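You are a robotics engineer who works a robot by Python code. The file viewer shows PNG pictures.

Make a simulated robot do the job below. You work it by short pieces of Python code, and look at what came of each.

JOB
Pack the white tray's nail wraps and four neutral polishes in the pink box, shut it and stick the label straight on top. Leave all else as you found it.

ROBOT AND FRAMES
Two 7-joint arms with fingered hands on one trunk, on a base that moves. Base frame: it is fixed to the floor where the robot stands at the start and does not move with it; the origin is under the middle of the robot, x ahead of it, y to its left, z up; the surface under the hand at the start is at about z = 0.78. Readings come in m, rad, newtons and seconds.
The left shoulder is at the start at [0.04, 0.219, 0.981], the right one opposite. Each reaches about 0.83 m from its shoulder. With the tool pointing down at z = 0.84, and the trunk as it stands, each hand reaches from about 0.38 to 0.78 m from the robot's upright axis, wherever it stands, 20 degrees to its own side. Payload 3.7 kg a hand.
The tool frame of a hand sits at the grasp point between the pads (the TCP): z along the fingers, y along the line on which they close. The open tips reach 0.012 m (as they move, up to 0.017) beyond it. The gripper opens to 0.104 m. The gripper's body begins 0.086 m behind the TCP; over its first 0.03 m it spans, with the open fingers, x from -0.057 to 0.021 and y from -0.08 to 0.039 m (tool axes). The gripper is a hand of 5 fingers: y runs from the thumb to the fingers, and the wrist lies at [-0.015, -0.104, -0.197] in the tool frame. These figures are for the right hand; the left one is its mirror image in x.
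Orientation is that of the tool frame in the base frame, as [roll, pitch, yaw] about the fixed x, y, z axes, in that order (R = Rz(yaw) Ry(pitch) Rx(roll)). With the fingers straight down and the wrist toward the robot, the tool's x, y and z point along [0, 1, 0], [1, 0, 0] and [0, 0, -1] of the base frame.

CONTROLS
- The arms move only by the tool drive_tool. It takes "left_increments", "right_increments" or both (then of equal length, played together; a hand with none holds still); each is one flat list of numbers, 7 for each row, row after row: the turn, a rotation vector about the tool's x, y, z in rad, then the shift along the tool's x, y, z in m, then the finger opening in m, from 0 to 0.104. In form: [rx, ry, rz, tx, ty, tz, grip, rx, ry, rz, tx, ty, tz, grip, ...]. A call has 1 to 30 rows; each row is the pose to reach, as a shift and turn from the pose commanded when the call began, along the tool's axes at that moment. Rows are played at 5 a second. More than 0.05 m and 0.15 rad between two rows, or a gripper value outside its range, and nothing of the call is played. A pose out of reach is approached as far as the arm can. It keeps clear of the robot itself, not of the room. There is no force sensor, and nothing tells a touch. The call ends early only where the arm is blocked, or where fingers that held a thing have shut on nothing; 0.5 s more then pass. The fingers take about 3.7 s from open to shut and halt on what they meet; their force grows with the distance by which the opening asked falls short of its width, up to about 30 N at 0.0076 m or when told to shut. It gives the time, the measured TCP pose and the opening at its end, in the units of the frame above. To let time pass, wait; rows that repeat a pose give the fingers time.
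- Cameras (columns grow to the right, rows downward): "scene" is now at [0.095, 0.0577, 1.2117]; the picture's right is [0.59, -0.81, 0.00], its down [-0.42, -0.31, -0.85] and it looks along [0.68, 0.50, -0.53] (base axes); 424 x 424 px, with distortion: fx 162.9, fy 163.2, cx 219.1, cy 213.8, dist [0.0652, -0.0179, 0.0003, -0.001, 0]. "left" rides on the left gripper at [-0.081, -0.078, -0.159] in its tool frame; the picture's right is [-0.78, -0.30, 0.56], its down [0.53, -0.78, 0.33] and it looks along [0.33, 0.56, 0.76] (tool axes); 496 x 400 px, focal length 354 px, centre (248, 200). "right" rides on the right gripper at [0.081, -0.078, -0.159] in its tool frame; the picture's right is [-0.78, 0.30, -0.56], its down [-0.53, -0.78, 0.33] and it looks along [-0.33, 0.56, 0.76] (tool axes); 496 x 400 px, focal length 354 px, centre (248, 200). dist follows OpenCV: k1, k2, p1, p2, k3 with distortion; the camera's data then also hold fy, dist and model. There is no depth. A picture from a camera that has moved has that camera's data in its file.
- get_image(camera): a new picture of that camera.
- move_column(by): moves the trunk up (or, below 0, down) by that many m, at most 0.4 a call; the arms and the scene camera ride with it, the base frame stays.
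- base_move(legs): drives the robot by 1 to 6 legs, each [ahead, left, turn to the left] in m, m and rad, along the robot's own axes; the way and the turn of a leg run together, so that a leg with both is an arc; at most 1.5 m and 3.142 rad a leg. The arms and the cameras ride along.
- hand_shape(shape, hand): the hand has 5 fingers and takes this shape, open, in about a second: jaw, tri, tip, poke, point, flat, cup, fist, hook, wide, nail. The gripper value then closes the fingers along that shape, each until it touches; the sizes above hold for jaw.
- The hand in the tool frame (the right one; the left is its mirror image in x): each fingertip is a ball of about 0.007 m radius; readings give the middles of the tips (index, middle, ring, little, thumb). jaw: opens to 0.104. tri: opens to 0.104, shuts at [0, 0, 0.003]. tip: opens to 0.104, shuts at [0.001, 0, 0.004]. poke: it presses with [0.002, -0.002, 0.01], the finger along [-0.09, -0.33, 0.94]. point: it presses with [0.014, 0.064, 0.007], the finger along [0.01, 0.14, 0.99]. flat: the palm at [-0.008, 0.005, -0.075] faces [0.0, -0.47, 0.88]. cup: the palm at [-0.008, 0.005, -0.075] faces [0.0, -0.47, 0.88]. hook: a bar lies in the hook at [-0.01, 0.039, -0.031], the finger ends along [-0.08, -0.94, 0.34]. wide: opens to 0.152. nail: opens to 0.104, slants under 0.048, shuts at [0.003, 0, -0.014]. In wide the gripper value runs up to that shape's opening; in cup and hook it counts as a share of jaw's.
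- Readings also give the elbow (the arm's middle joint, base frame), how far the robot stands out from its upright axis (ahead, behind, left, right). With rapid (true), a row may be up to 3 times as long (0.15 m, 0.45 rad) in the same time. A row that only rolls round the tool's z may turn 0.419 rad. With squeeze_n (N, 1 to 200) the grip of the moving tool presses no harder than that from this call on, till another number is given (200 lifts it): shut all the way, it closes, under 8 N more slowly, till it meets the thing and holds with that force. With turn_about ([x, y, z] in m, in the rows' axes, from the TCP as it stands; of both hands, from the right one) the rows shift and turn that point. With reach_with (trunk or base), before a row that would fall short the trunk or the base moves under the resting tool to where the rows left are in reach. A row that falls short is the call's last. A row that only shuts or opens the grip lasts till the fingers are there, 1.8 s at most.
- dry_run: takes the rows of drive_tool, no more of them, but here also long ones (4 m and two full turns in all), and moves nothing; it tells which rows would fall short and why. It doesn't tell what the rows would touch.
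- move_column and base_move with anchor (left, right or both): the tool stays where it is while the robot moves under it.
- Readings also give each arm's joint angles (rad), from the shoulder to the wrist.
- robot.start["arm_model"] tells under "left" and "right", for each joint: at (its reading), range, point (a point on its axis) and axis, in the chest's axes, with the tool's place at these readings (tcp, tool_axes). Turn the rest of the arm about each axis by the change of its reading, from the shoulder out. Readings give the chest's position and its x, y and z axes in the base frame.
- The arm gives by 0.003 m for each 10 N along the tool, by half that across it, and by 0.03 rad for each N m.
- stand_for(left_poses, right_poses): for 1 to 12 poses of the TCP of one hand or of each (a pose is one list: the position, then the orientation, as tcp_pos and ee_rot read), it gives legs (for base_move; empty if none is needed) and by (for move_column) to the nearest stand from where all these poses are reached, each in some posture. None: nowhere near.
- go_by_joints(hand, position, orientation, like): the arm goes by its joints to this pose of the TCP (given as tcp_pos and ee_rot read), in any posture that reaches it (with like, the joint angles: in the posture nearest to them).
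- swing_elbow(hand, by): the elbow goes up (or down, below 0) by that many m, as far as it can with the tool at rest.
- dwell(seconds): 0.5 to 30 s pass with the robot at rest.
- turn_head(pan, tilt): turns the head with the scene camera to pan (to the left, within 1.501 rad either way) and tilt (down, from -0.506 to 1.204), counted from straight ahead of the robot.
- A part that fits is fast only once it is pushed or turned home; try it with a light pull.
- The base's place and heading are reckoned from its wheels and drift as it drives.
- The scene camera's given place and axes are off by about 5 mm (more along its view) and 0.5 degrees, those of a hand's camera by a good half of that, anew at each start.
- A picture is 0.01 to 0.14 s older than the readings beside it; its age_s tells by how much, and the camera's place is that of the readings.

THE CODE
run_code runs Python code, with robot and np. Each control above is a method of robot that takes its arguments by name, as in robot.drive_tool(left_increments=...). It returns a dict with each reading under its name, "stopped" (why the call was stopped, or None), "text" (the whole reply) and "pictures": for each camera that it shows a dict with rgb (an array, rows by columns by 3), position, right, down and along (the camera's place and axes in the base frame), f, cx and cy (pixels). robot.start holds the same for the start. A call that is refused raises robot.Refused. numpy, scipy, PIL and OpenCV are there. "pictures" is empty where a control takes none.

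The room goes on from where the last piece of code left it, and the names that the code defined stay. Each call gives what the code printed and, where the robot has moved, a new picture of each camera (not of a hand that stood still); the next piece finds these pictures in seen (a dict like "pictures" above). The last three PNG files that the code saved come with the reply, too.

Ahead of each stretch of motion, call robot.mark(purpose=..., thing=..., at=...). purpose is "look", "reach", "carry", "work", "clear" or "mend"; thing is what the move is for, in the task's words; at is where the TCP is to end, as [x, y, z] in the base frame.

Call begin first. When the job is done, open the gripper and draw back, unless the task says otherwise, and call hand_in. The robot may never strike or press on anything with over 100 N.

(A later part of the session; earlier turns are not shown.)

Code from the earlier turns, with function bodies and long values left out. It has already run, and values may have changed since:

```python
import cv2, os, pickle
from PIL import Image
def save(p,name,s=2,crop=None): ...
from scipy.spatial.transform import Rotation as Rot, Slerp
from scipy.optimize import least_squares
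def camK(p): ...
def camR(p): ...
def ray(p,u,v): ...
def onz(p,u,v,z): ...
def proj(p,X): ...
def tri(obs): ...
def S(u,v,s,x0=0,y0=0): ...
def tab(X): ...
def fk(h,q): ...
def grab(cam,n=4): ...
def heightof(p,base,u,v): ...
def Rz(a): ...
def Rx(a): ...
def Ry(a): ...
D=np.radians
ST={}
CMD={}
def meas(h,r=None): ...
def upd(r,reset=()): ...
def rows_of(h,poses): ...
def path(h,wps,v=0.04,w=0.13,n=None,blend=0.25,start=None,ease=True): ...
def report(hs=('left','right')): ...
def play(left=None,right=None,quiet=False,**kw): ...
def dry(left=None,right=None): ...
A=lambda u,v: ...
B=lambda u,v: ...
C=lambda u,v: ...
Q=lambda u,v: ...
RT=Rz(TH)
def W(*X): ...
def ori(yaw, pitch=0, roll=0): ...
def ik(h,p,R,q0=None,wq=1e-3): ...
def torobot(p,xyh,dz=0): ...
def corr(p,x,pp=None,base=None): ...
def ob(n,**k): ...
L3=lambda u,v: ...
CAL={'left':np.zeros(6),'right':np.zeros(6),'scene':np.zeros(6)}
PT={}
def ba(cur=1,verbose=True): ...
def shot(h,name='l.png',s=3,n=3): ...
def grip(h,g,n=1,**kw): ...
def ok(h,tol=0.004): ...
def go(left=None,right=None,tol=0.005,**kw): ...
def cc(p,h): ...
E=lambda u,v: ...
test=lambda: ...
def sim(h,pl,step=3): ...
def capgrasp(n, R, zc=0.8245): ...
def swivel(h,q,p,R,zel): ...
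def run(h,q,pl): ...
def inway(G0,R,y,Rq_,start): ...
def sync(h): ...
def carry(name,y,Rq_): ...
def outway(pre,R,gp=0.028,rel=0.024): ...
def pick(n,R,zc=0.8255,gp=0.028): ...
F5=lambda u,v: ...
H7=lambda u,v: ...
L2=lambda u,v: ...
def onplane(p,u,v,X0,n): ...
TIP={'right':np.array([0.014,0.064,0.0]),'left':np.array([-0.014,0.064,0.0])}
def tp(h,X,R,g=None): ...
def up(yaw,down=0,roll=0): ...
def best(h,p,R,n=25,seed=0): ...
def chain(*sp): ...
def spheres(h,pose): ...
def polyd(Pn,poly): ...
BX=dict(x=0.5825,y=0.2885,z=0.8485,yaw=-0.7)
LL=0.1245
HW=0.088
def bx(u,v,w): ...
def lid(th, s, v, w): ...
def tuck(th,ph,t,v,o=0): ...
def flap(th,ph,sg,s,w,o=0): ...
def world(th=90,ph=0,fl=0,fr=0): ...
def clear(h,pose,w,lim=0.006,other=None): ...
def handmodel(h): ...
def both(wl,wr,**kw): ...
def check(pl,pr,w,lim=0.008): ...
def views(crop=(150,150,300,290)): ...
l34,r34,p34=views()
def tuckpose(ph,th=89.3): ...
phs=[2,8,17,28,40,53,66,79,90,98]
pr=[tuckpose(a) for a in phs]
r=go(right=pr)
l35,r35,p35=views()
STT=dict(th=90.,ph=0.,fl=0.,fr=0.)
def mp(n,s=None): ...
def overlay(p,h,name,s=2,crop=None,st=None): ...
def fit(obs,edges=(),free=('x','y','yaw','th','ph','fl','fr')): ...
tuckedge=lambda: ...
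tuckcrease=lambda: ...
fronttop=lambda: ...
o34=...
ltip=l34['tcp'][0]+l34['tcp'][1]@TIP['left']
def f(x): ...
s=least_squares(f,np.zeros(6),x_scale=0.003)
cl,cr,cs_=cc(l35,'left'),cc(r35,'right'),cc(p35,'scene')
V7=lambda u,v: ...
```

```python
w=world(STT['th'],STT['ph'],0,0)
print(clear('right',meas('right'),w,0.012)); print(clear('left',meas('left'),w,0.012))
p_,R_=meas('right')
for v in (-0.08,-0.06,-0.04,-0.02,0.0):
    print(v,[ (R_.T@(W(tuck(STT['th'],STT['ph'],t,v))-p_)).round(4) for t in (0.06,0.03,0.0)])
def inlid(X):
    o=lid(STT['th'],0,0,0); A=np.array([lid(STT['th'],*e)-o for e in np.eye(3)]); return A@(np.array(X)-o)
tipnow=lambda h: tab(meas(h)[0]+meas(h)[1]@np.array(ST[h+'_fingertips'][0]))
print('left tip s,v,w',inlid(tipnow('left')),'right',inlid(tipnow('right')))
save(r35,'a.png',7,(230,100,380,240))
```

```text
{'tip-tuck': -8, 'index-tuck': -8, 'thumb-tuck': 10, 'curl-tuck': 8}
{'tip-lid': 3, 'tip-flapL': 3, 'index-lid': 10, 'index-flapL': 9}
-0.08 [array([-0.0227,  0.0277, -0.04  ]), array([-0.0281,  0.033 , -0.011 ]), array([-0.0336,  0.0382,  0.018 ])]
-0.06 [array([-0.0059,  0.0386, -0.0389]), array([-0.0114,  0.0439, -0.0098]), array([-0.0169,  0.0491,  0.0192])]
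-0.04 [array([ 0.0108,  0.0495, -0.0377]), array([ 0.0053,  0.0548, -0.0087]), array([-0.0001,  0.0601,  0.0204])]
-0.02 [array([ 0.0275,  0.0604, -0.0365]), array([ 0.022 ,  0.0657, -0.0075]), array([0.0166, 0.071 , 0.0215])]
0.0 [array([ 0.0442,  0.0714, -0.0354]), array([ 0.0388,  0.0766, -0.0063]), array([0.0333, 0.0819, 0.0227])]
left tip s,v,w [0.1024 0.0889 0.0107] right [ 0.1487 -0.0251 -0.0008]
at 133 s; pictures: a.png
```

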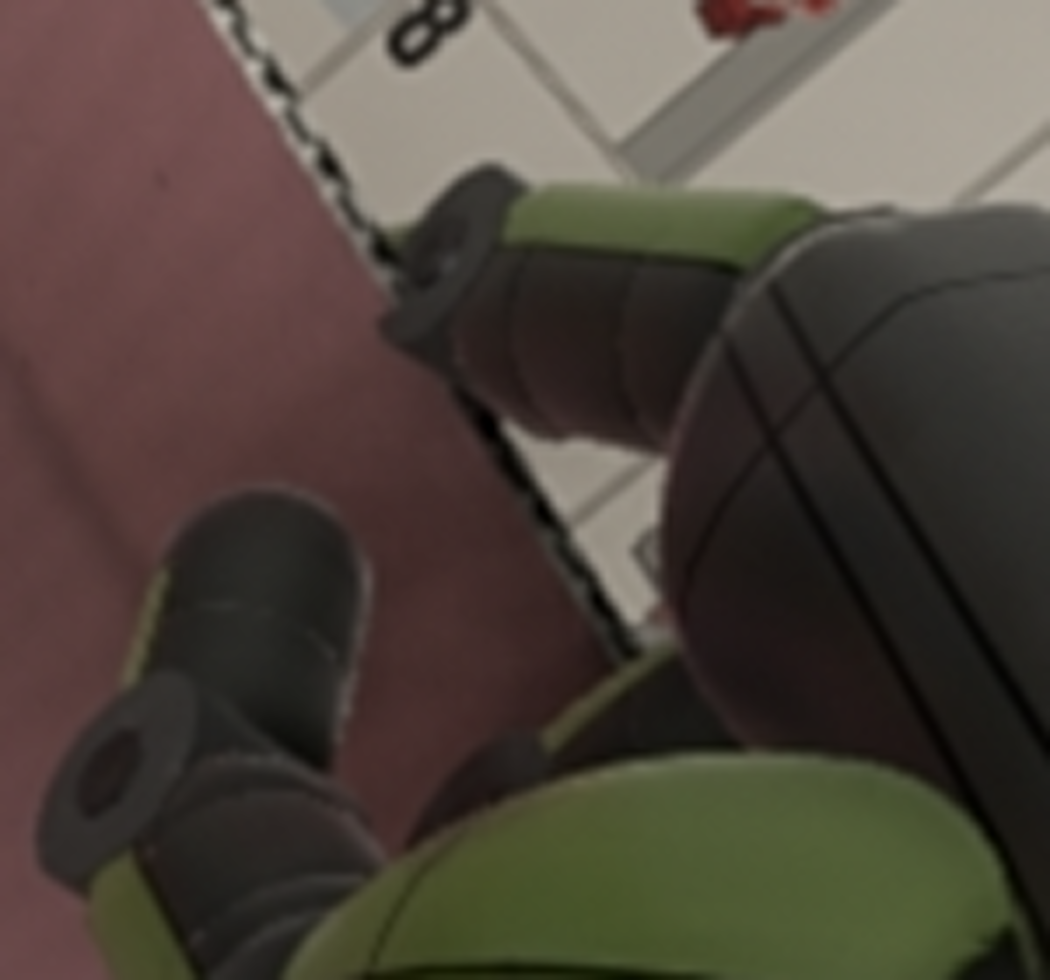

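```python
sync('right')
p_,R_=meas('right'); ct=np.array([0.012,0.047,-0.038]); Ec=p_+R_@ct
ax=W(Rz(D(BX['yaw']))@np.array([0,1.,0]))
pc,Rc_=CMD['right']; Ecmd=pc+Rc_@ct; print(tab(Ec),tab(Ecmd))
pr=[]
for a,k in zip([3,9,16,23,29,32],[0.3,0.45,0.5,0.5,0.5,0.5]):
    R=Rot.from_rotvec(-D(a)*ax).as_matrix()@Rc_; pr.append((Ecmd+k*(Ec-Ecmd)-R@ct,R,0.104))
print(clear('right',pr[-1],world(95,55),0.008,other=CMD['left']))
robot.mark(purpose="mend", thing="the pink box's front flap", at=list(pr[-1][0]))
r=go(right=pr,tol=0.03); print(r['right_fingertips'][0])
l36,r36,p36=views()
```

```text
sync right [-0.0001  0.0002 -0.0003] [-0.0001  0.0002 -0.0001]
[0.5222 0.2544 1.029 ] [0.5226 0.2514 1.012 ]
{'tip-tuck': 1, 'index-tuck': -3, 'thumb-tuck': 1, 'curl-tuck': 6, 'hands tip/tip': 116}
right T [0.5099 0.2211 0.9712] err [0.0012 0.0004 0.0013] rot [ 0.015  0.001 -0.009] gap 0.0 elb [ 0.3264 -0.0891  1.1782] q [ 1.86  0.1  -1.86  1.85 -2.58  1.44 -1.58]
[0.0136, 0.0608, 0.0012]
at 136 s; pictures: scene, right, l.png, r.png, s.png
```

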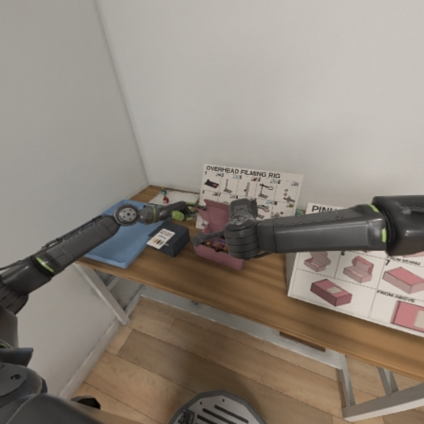

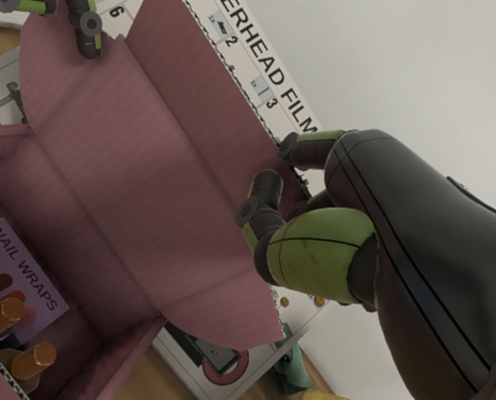

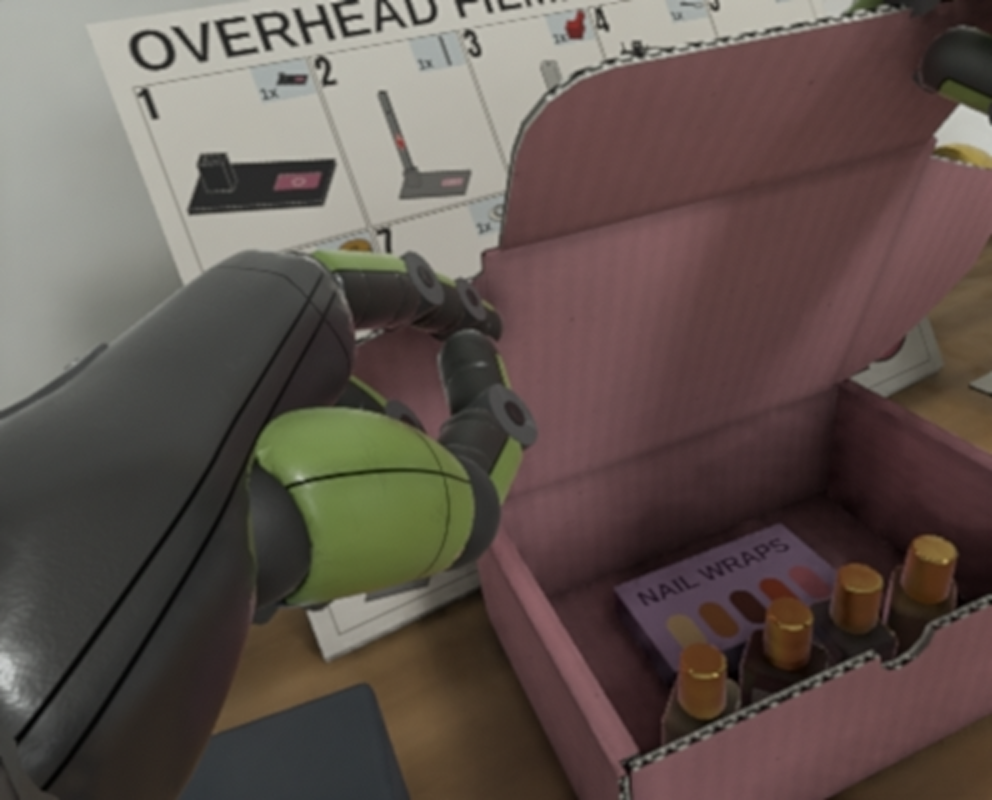

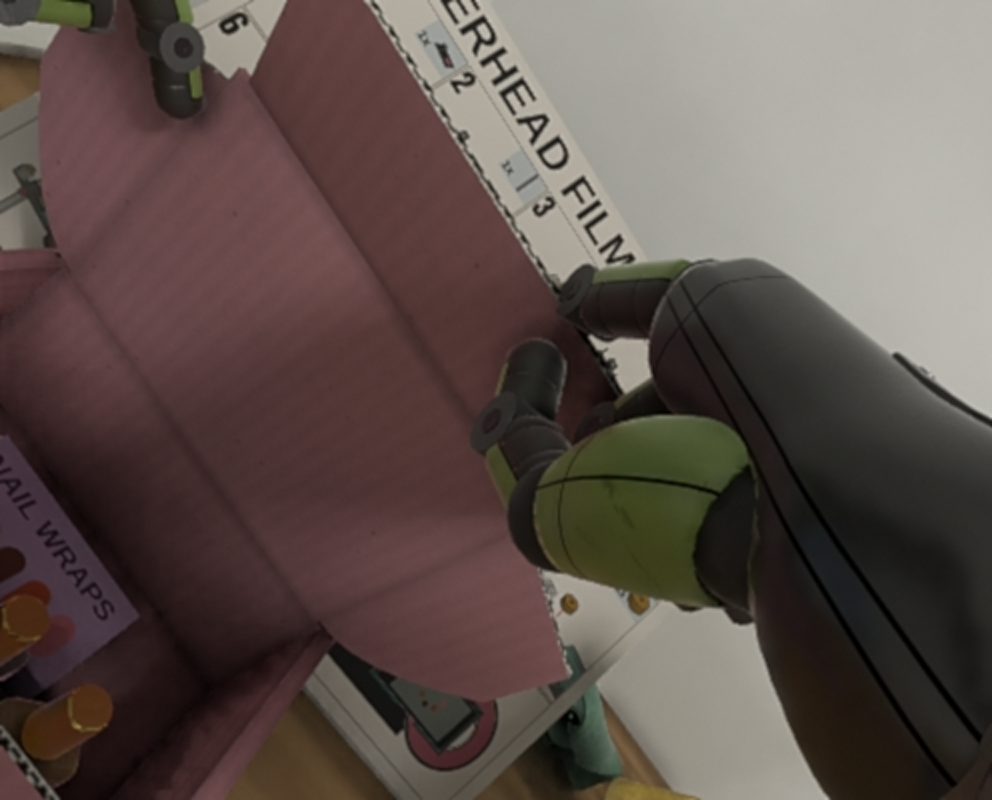

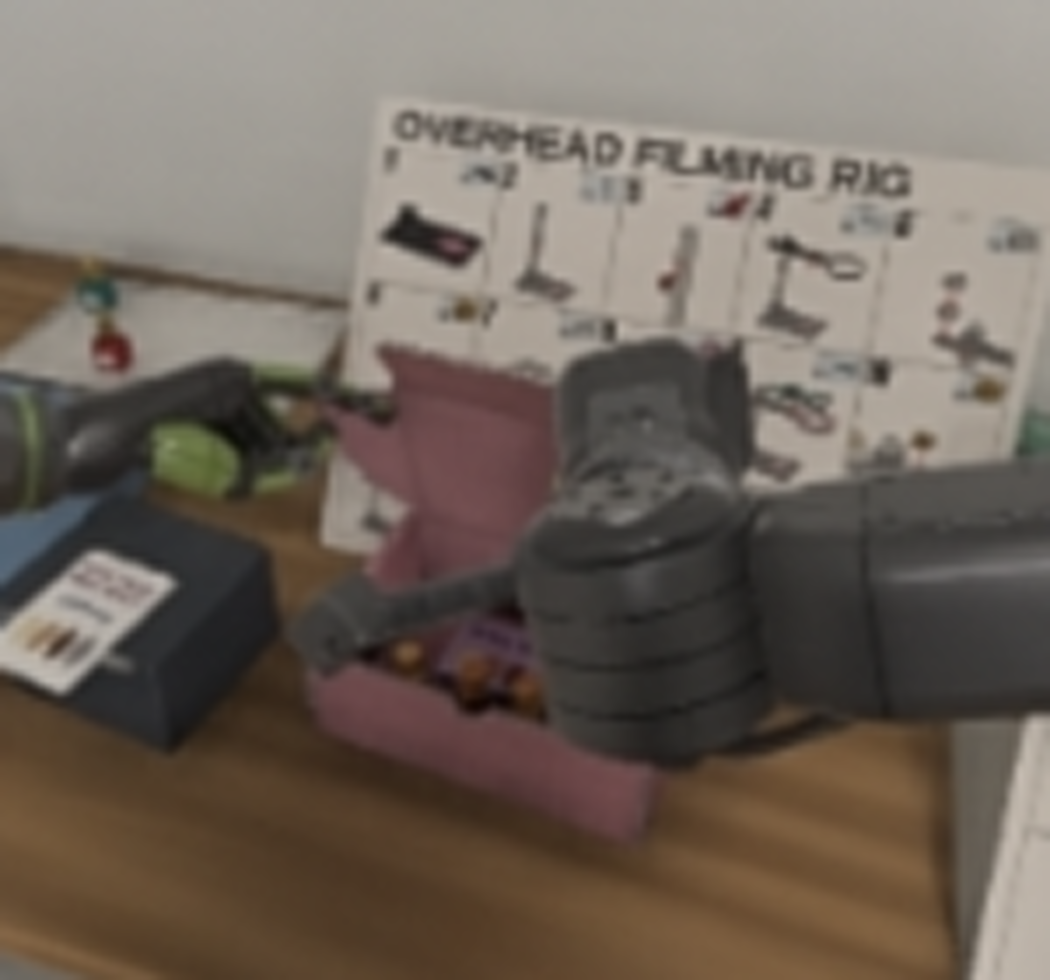

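```python
cl,cr,cs_=cc(l36,'left'),cc(r36,'right'),cc(p36,'scene')
fit([(cr,'BtL',L2(56,248)),(cr,'BtR',L2(334,640)),(cr,'flapR',L2(567,680)),(cr,'lidL',L2(239,69)),(cl,'lidL',L2(484,255)),(cl,'lidR',L2(935,138)),(cl,'BtR',L2(845,376)),(cl,'notchL',L2(872,657)),(cl,'notchR',L2(932,626)),(cl,'FtL',L2(616,772)),(cs_,'FbL',V7(318,728)),(cs_,'FbR',V7(640,842))],
    [(cr,tuckedge,L2(372,5)),(cr,tuckedge,L2(545,272)),(cl,tuckedge,L2(640,58)),(cl,tuckedge,L2(830,22))],free=('x','y','yaw','th','ph','fr'))
overlay(l36,'left','l.png'); overlay(r36,'right','r.png'); overlay(p36,'scene','s.png',7,(150,150,300,290))
print('left tip s,v,w',inlid(tipnow('left')),'right',inlid(tipnow('right')))
```

```text
{'x': 0.5998, 'y': 0.2798, 'yaw': -6.8288, 'th': 73.1302, 'ph': 16.2245, 'fr': -0.5745} res [-0.8  3.9 -0.9  1.5 -0.6 -0.3 -1.6  3.1 -2.7 -1.3  0.4  0.3 -0.3  0.7  0.1 -3.  -0.3 -1.3 -0.3  2.  -0.3 -0.4  0.1  0.3  2.3  3.5 -3.4 -2.8]
left tip s,v,w [0.104  0.0912 0.0103] right [ 0.1533 -0.0308 -0.0046]
at 136 s; pictures: l.png, r.png, s.png
```

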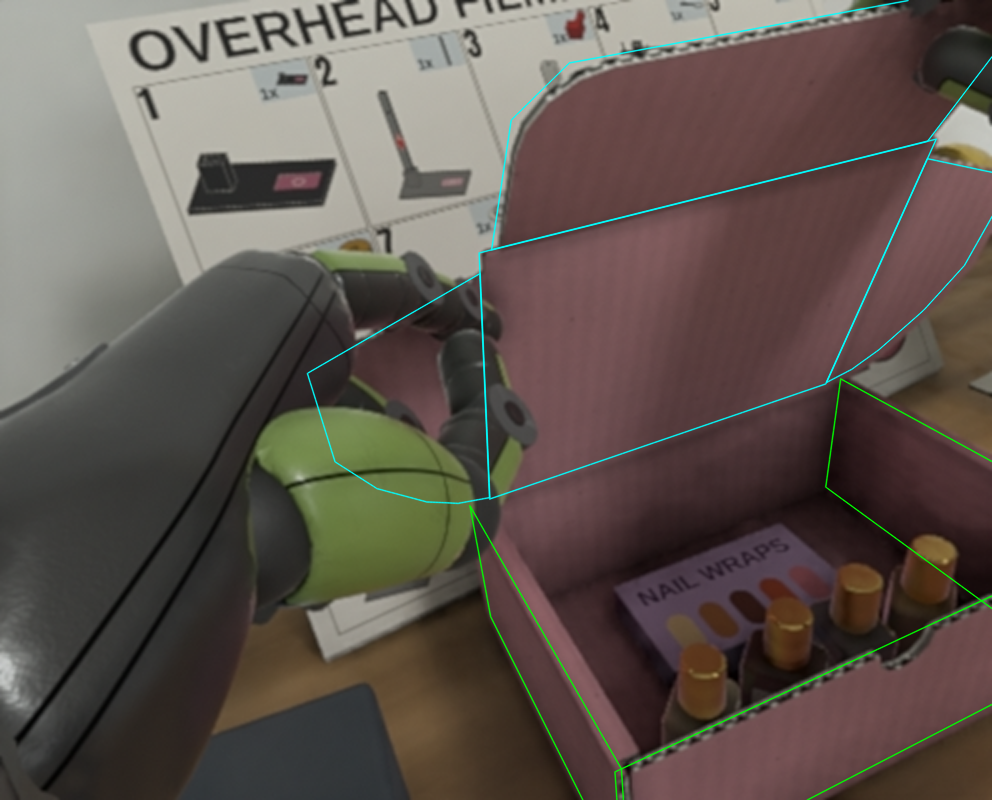

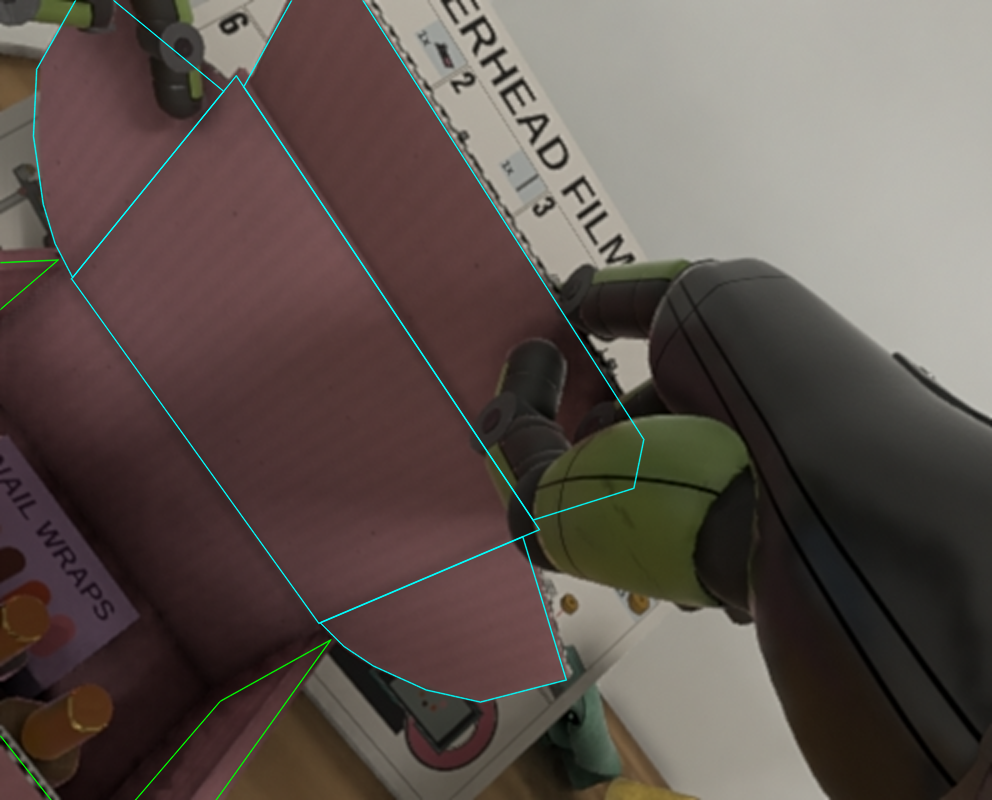

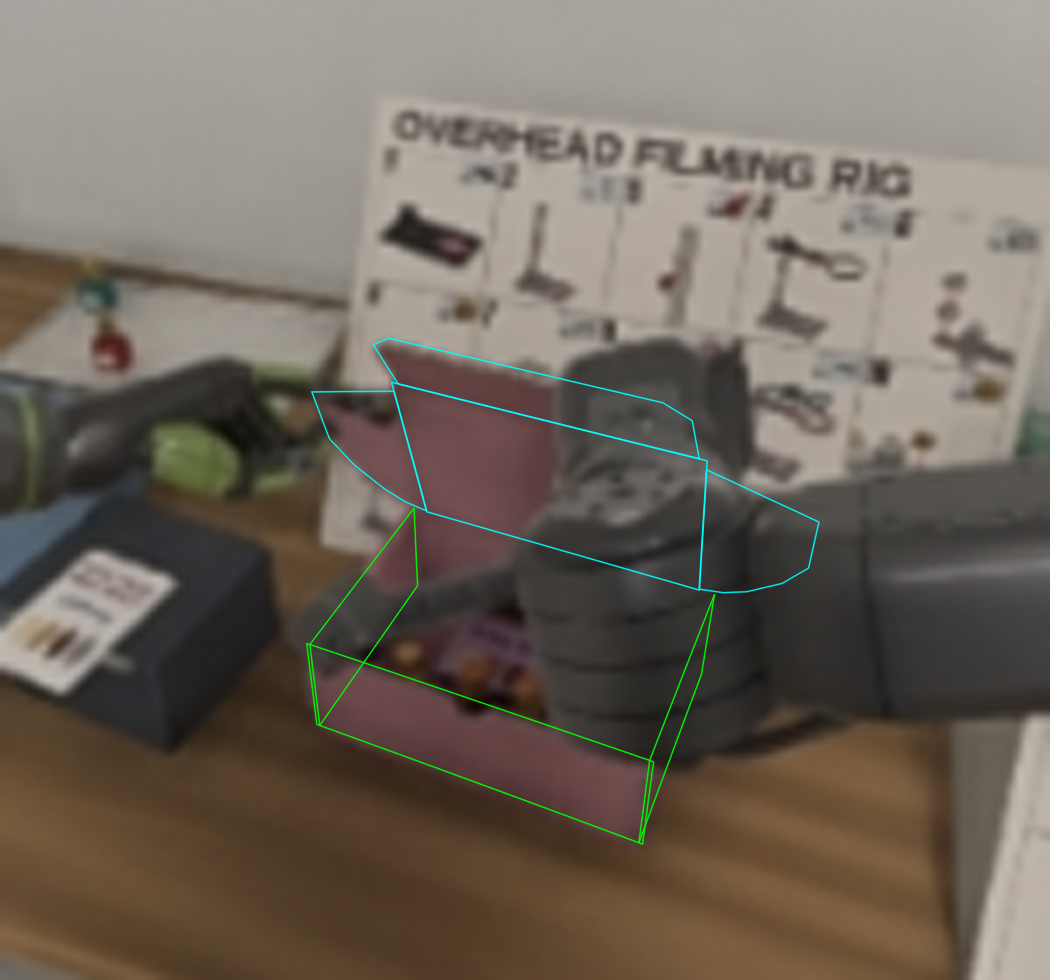

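```python
w=world(STT['th'],STT['ph'],0,0)
# left wall top, seen from the left camera
for uv in [(487,552),(505,540),(616,762),(636,750),(553,660),(572,650)]:
    X=tab(onz(cl,*L2(*uv),0.8495)); print(uv,X,Rz(D(BX['yaw'])).T@(X-bx(0,0,0)))
for o in [(-55,-5,0),(-60,-8,10),(-45,-8,0),(-45,0,-10)]:
    Lh=tp('left',bx(-0.085,0.094,0.008),ori(*o)); print(o,clear('left',Lh,w,0.02,other=CMD['right']))
RH=ori(-50,-8,0)
pl=path('left',[tp('left',tipnow('left')+[-0.03,0.003,-0.012],ori(-16,22,-31)),tp('left',bx(-0.088,0.094,0.05),ori(-42,-3,-6)),tp('left',bx(-0.085,0.094,0.022),RH)],v=0.025,w=0.125)
check(pl,None,w); sim('left',pl,4); dry(left=pl)
```

```text
(487, 552) [0.5806 0.3833 0.8495] [-0.0314  0.1005  0.001 ]
(505, 540) [0.5824 0.3744 0.8495] [-0.0285  0.0918  0.001 ]
(616, 762) [0.4859 0.3917 0.8495] [-0.1264  0.0976  0.001 ]
(636, 750) [0.4858 0.385  0.8495] [-0.1257  0.0909  0.001 ]
(553, 660) [0.5241 0.3884 0.8495] [-0.0881  0.0988  0.001 ]
(572, 650) [0.524  0.3813 0.8495] [-0.0873  0.0917  0.001 ]
(-55, -5, 0) {'tip-wallL': 0, 'index-wallL': 10, 'hands cam/cam': 118}
(-60, -8, 10) {'tip-wallL': 0, 'index-wallL': 10, 'hands cam/cam': 105}
(-45, -8, 0) {'tip-wallL': 0, 'index-wallL': 10, 'hands cam/cam': 88}
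(-45, 0, -10) {'tip-wallL': 0, 'index-wallL': 10, 'hands cam/cam': 125}
0 L {'tip-lid': 7, 'tip-flapL': 7} R {'tip-tuck': 4, 'index-tuck': -9, 'thumb-tuck': 8}
1 L {} R {'tip-tuck': 4, 'index-tuck': -9, 'thumb-tuck': 8}
2 L {} R {'tip-tuck': 4, 'index-tuck': -9, 'thumb-tuck': 8}
3 L {} R {'tip-tuck': 4, 'index-tuck': -9, 'thumb-tuck': 8}
4 L {} R {'tip-tuck': 4, 'index-tuck': -9, 'thumb-tuck': 8}
5 L {} R {'tip-tuck': 4, 'index-tuck': -9, 'thumb-tuck': 8}
6 L {} R {'tip-tuck': 4, 'index-tuck': -9, 'thumb-tuck': 8}
7 L {} R {'tip-tuck': 4, 'index-tuck': -9, 'thumb-tuck': 8}
8 L {} R {'tip-tuck': 4, 'index-tuck': -9, 'thumb-tuck': 8}
9 L {} R {'tip-tuck': 4, 'index-tuck': -9, 'thumb-tuck': 8}
10 L {} R {'tip-tuck': 4, 'index-tuck': -9, 'thumb-tuck': 8}
[0.515 0.399 0.911] [ 0.54  1.13 -0.51  1.76  1.8  -0.6  -0.05] 0.0 elb [0.111 0.648 0.978] wr [0.387 0.555 1.01 ] cam [0.379 0.453 1.041]
[0.488 0.419 0.902] [ 0.74  1.14 -0.6   1.73  1.7  -0.97 -0.12] 0.0 elb [0.129 0.648 0.998] wr [0.401 0.555 1.057] cam [0.375 0.451 1.057]
[0.489 0.438 0.893] [ 1.02  1.   -0.77  1.61  1.51 -1.38 -0.3 ] 0.0 elb [0.186 0.623 1.008] wr [0.447 0.52  1.096] cam [0.394 0.434 1.063]
[0.497 0.441 0.879] [ 1.05  0.95 -0.81  1.57  1.46 -1.41 -0.4 ] 0.0 elb [0.198 0.614 1.006] wr [0.459 0.509 1.089] cam [0.399 0.431 1.048]
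every row is in reach
left fingertips at the last pose, as now bent (base frame): [[0.426, 0.492, 0.871], [0.391, 0.549, 0.937], [0.398, 0.561, 0.943], [0.406, 0.571, 0.948], [0.401, 0.506, 0.902]]
at 136 s; pictures: scene
```

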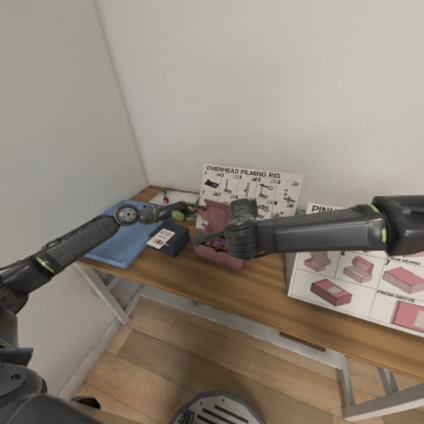

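```python
a,b=cc(l35,'left'),cc(r35,'right'); pt,Rt=l35['tcp']
for n,u1,u2 in [('PIP',(424,281),(210,17)),('DIP',(470,300),(263,86)),('thIP',(512,415),(104,104))]:
    X,e=tri([(a,*L2(*u1)),(b,*L2(*u2))]); print(n,Rt.T@(X-pt),e)
robot.mark(purpose="reach", thing="the pink box, to hold it", at=list(pl[-1][0]))
r=go(left=pl); report(('right',))
l37,r37,p37=views()
```

```text
PIP [-0.0189  0.0497 -0.0428] [array([-2.7, -3. ]), array([-0.8,  3.2])]
DIP [-0.0186  0.0587 -0.0179] [array([-1.8, -2.1]), array([-0.7,  2.2])]
thIP [-0.0238  0.0083 -0.0325] [array([-2.8, -3.1]), array([-1.3,  2.8])]
left T [0.4947 0.4414 0.881 ] err [-0.0019  0.0006  0.0016] rot [-0.004  0.001  0.001] gap 0.0004 elb [0.1952 0.6139 1.0007] q [ 1.05  0.95 -0.79  1.57  1.46 -1.43 -0.4 ]
right T [0.5083 0.2205 0.971 ] err [-0.0003 -0.0001  0.0011] rot [ 0.006 -0.003  0.002] gap 0.0 elb [ 0.3253 -0.0858  1.1767] q [ 1.86  0.1  -1.87  1.85 -2.58  1.43 -1.59]
at 138 s; pictures: scene, left, l.png, r.png, s.png
```

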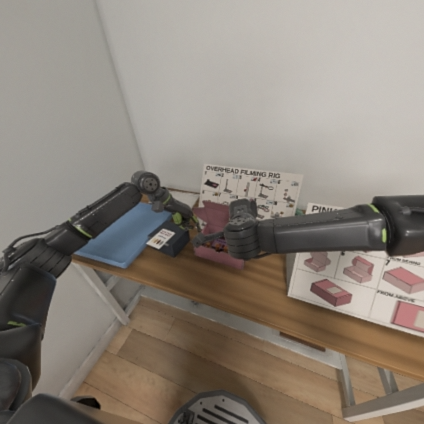

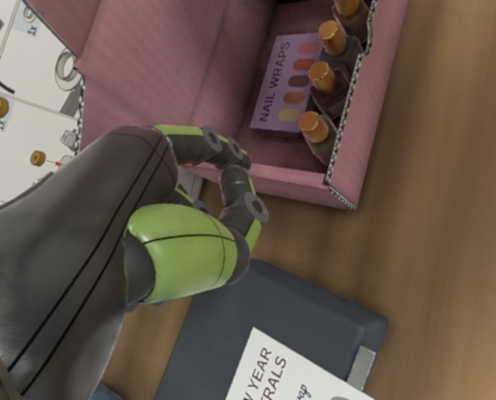

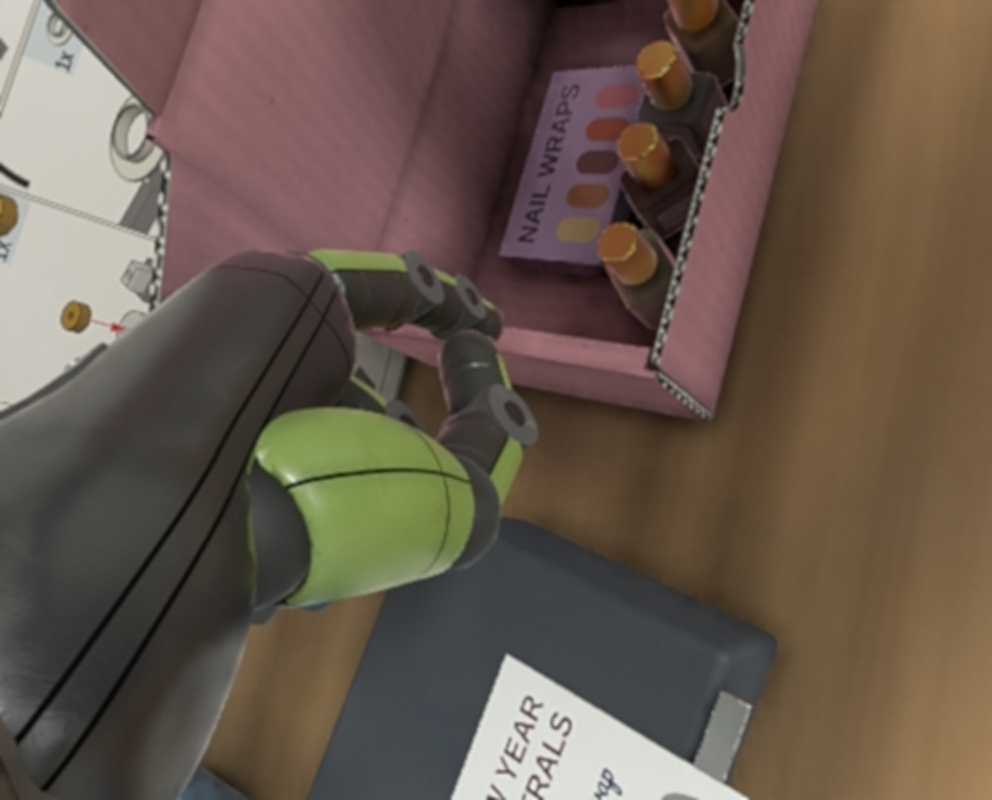

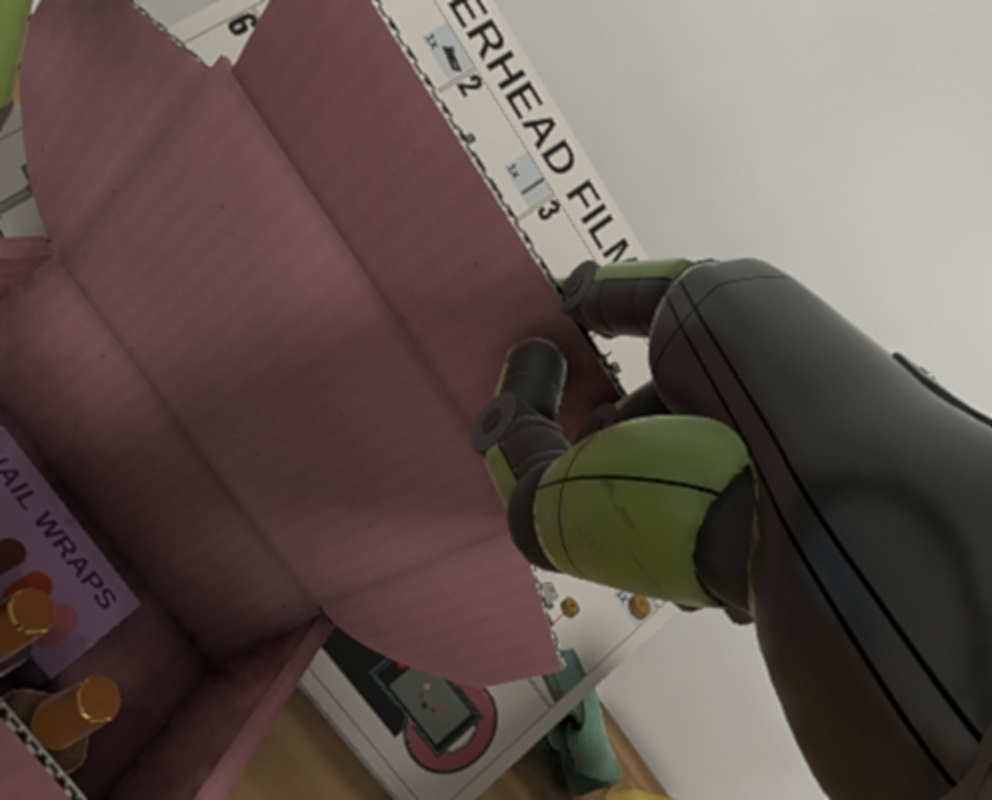

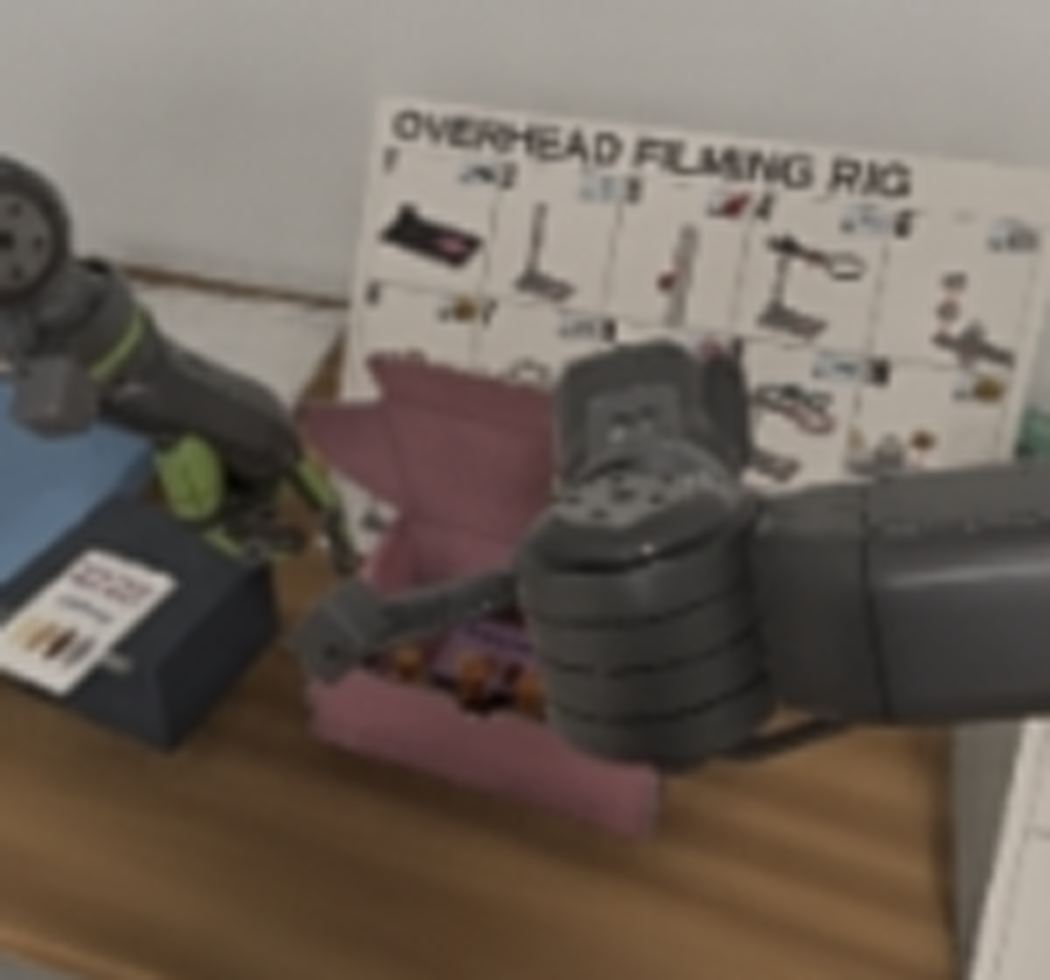

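```python
cl,cr,cs_=cc(l37,'left'),cc(r37,'right'),cc(p37,'scene')
fit([(cr,'BtL',L2(48,236)),(cr,'BtR',L2(333,623)),(cr,'flapR',L2(562,669)),(cr,'lidL',L2(221,57)),(cl,'lidL',L2(147,128)),(cl,'notchL',L2(721,110)),(cl,'notchR',L2(738,41)),(cl,'FtL',L2(653,378)),(cl,'FbL',L2(709,421)),(cs_,'FbL',V7(314,738)),(cs_,'FbR',V7(650,838)),(cs_,'flapL',V7(297,403))],
    [(cr,tuckedge,L2(377,5)),(cr,tuckedge,L2(550,276))],free=('x','y','yaw','th','ph','fr'))
overlay(l37,'left','l.png'); overlay(r37,'right','r.png')
print('right tip',inlid(tipnow('right')), ST['right_fingertips'])
p_,R_=meas('right')
for v in (-0.06,-0.04,-0.02):
    print(v,[ (R_.T@(W(tuck(STT['th'],STT['ph'],t,v))-p_)).round(4) for t in (0.06,0.03,0.0)])
for uv in [(505,326),(500,352),(650,349),(645,376)]:
    X=tab(onz(cl,*L2(*uv),0.8495)); print(uv,X,Rz(D(BX['yaw'])).T@(X-bx(0,0,0)))
print('left tip',tipnow('left'))
```

```text
{'x': 0.5996, 'y': 0.2844, 'yaw': -3.5746, 'th': 69.9755, 'ph': 8.5336, 'fr': -1.8419} res [-2.1  2.8 -0.4  1.9 -0.1 -0.1 -1.9  2.1 -1.9  4.7 -0.5 -1.9 -0.  -1.1 -0.5  0.2 -0.2  0.1  0.1 -0.5 -0.3  0.1 -0.3  0.3 -0.4  0.3]
right tip [ 0.155  -0.0316 -0.0125] [[0.0135, 0.064, 0.0003], [-0.0089, -0.0069, -0.0574], [-0.025, -0.0103, -0.0626], [-0.0365, -0.0097, -0.0671], [0.0168, 0.0309, -0.0267]]
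-0.06 [array([-0.0095,  0.0393, -0.0305]), array([-0.006 ,  0.0374, -0.0008]), array([-0.0025,  0.0354,  0.0289])]
-0.04 [array([ 0.0087,  0.0472, -0.0322]), array([ 0.0123,  0.0453, -0.0024]), array([0.0158, 0.0434, 0.0273])]
-0.02 [array([ 0.027 ,  0.0552, -0.0338]), array([ 0.0305,  0.0533, -0.0041]), array([0.034 , 0.0514, 0.0257])]
(505, 326) [0.5313 0.3792 0.8495] [-0.0741  0.0904  0.001 ]
(500, 352) [0.5309 0.3884 0.8495] [-0.0751  0.0995  0.001 ]
(650, 349) [0.4788 0.383  0.8495] [-0.1267  0.0909  0.001 ]
(645, 376) [0.4787 0.3914 0.8495] [-0.1274  0.0992  0.001 ]
left tip [0.5238 0.3844 0.8718]
at 138 s; pictures: l.png, r.png
```

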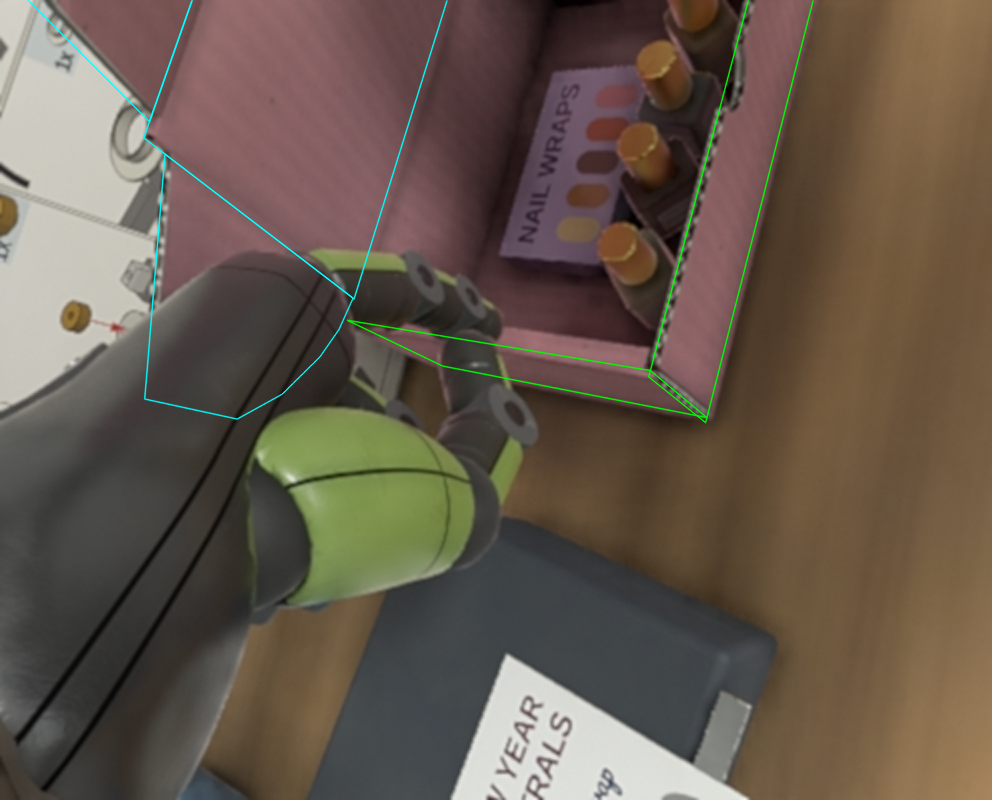

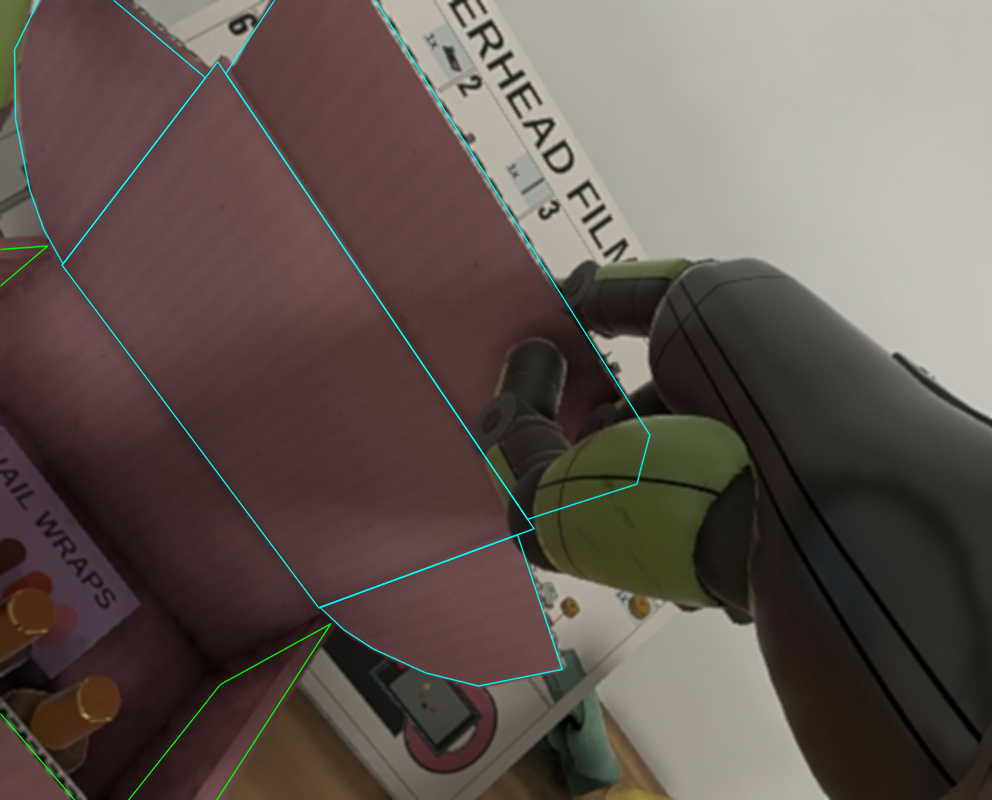

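```python
hold=np.array([0.5245,0.3838,0.8495+0.007-0.005])
robot.mark(purpose="work", thing="the pink box, to hold it", at=list(tp('left',hold,RH)[0]))
r=go(left=path('left',[tp('left',hold,RH)],v=0.01),tol=0.01); print(tipnow('left'),r['left_fingertips'][0])
ct=np.array([0.012,0.0485,-0.034]); pc,Rc_=CMD['right']; ax=W(Rz(D(BX['yaw']))@np.array([0,1.,0]))
E0=pc+Rc_@ct; dE=E0-W(tuck(70,8.5,0.06,-0.037)); print(tab(dE))
def edgepose(th,ph,a):
    R=Rot.from_rotvec(-D(a)*ax).as_matrix()@Rc_; return (W(tuck(th,ph,0.06,-0.037))+dE-R@ct,R,0.104)
seq=[(73,14,1),(79,25,4),(86,38,7),(93,51,10),(100,64,13),(106,76,16),(111,87,18),(113,92,19)]
pr=[edgepose(*x) for x in seq]
check(None,pr,lambda i:world(seq[i][0],seq[i][1]),0.006); sim('right',pr,3); dry(right=pr)
l38=shot('left','l.png',2)
```

```text
left T [0.4949 0.4421 0.8632] err [0.0004 0.0008 0.0028] rot [-0.006 -0.006 -0.001] gap 0.0004 elb [0.1922 0.6138 0.9979] q [ 1.    0.95 -0.79  1.57  1.45 -1.39 -0.41]
[0.5239 0.3851 0.8544] [-0.0143, 0.063, 0.0006]
[-0.0004  0.001  -0.0003]
0 L {'tip-wallL': -5, 'index-wallL': 5} R {'index-tuck': -8}
1 L {'tip-wallL': -5, 'index-wallL': 5} R {'tip-tuck': 6, 'index-tuck': -8}
2 L {'tip-wallL': -5, 'index-wallL': 5} R {'tip-tuck': 4, 'index-tuck': -9}
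3 L {'tip-wallL': -5, 'index-wallL': 5} R {'tip-tuck': 2, 'index-tuck': -9}
4 L {'tip-wallL': -5, 'index-wallL': 5} R {'tip-tuck': 0, 'index-tuck': -9}
5 L {'tip-wallL': -5, 'index-wallL': 5} R {'tip-tuck': -2, 'index-tuck': -9}
6 L {'tip-wallL': -5, 'index-wallL': 5} R {'tip-tuck': -4, 'index-tuck': -10}
7 L {'tip-wallL': -5, 'index-wallL': 5} R {'tip-tuck': -5, 'index-tuck': -9}
[0.513 0.22  0.97 ] [ 1.86  0.09 -1.88  1.83 -2.6   1.43 -1.59] 0.0 elb [ 0.326 -0.085  1.175] wr [0.322 0.194 1.083] cam [0.343 0.288 1.036]
[0.55  0.218 0.963] [ 1.81  0.06 -1.98  1.75 -2.81  1.41 -1.53] 0.0 elb [ 0.33  -0.077  1.159] wr [0.343 0.193 1.044] cam [0.372 0.286 1.001]
[0.585 0.216 0.938] [ 1.95 -0.15 -2.36  1.62 -2.81  1.33 -1.14] 0.0 elb [ 0.315 -0.014  1.193] wr [0.369 0.191 0.99 ] cam [0.403 0.284 0.951]
[0.589 0.216 0.934] [ 1.95 -0.18 -2.4   1.6  -2.81  1.33 -1.1 ] 0.0 elb [ 0.313 -0.005  1.192] wr [0.372 0.191 0.982] cam [0.407 0.284 0.943]
every row is in reach
right fingertips at the last pose, as now bent (base frame): [[0.552, 0.385, 0.973], [0.479, 0.329, 0.966], [0.478, 0.313, 0.973], [0.479, 0.302, 0.98], [0.514, 0.371, 0.966]]
at 140 s; pictures: scene, right, left, l.png
```

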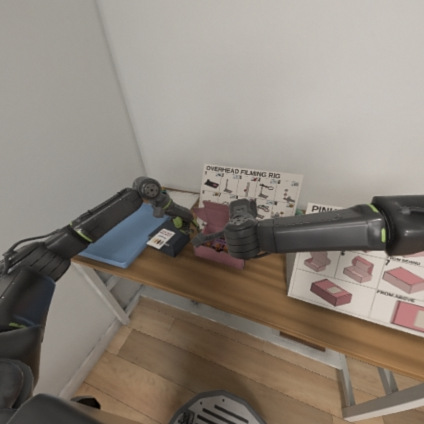

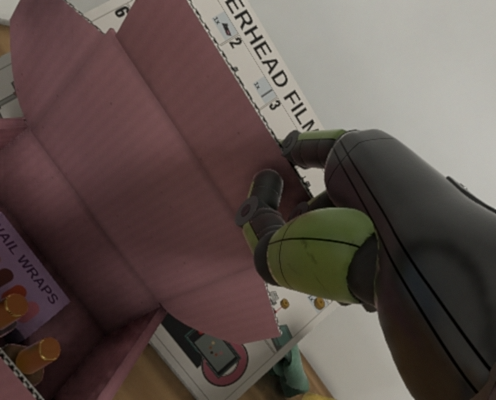

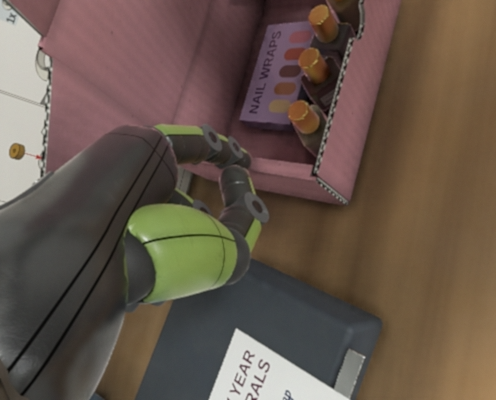

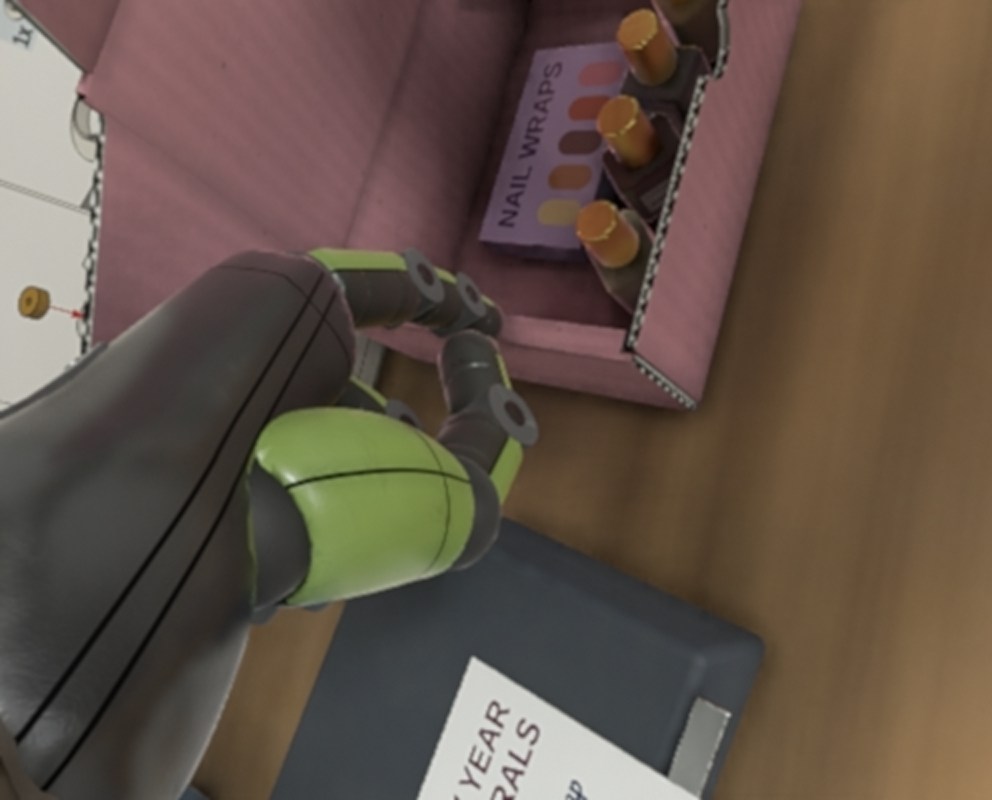

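```python
seq=[(73,14,1),(79,25,4),(86,38,7),(93,51,10),(100,63,12),(103,69,13)]
pr=[edgepose(*x) for x in seq]
robot.mark(purpose="work", thing="the pink box's front flap", at=list(pr[-1][0]))
r=go(right=pr,tol=0.03); print(r['right_fingertips'][0]); report(('left',))
l39,r39,p39=views()
```

```text
right T [0.5675 0.2187 0.9554] err [-0.0017  0.0018  0.0026] rot [ 0.011 -0.002  0.002] gap 0.0961 elb [ 0.3279 -0.0715  1.1577] q [ 1.82  0.04 -2.06  1.7  -2.87  1.38 -1.44]
[0.0135, 0.0624, -0.0006]
left T [0.4953 0.4414 0.8625] err [0.0008 0.0001 0.0021] rot [-0.009 -0.005 -0.003] gap 0.0959 elb [0.1916 0.6148 0.9987] q [ 1.    0.95 -0.79  1.57  1.45 -1.38 -0.41]
at 141 s; pictures: scene, right, left, l.png, r.png, s.png
```

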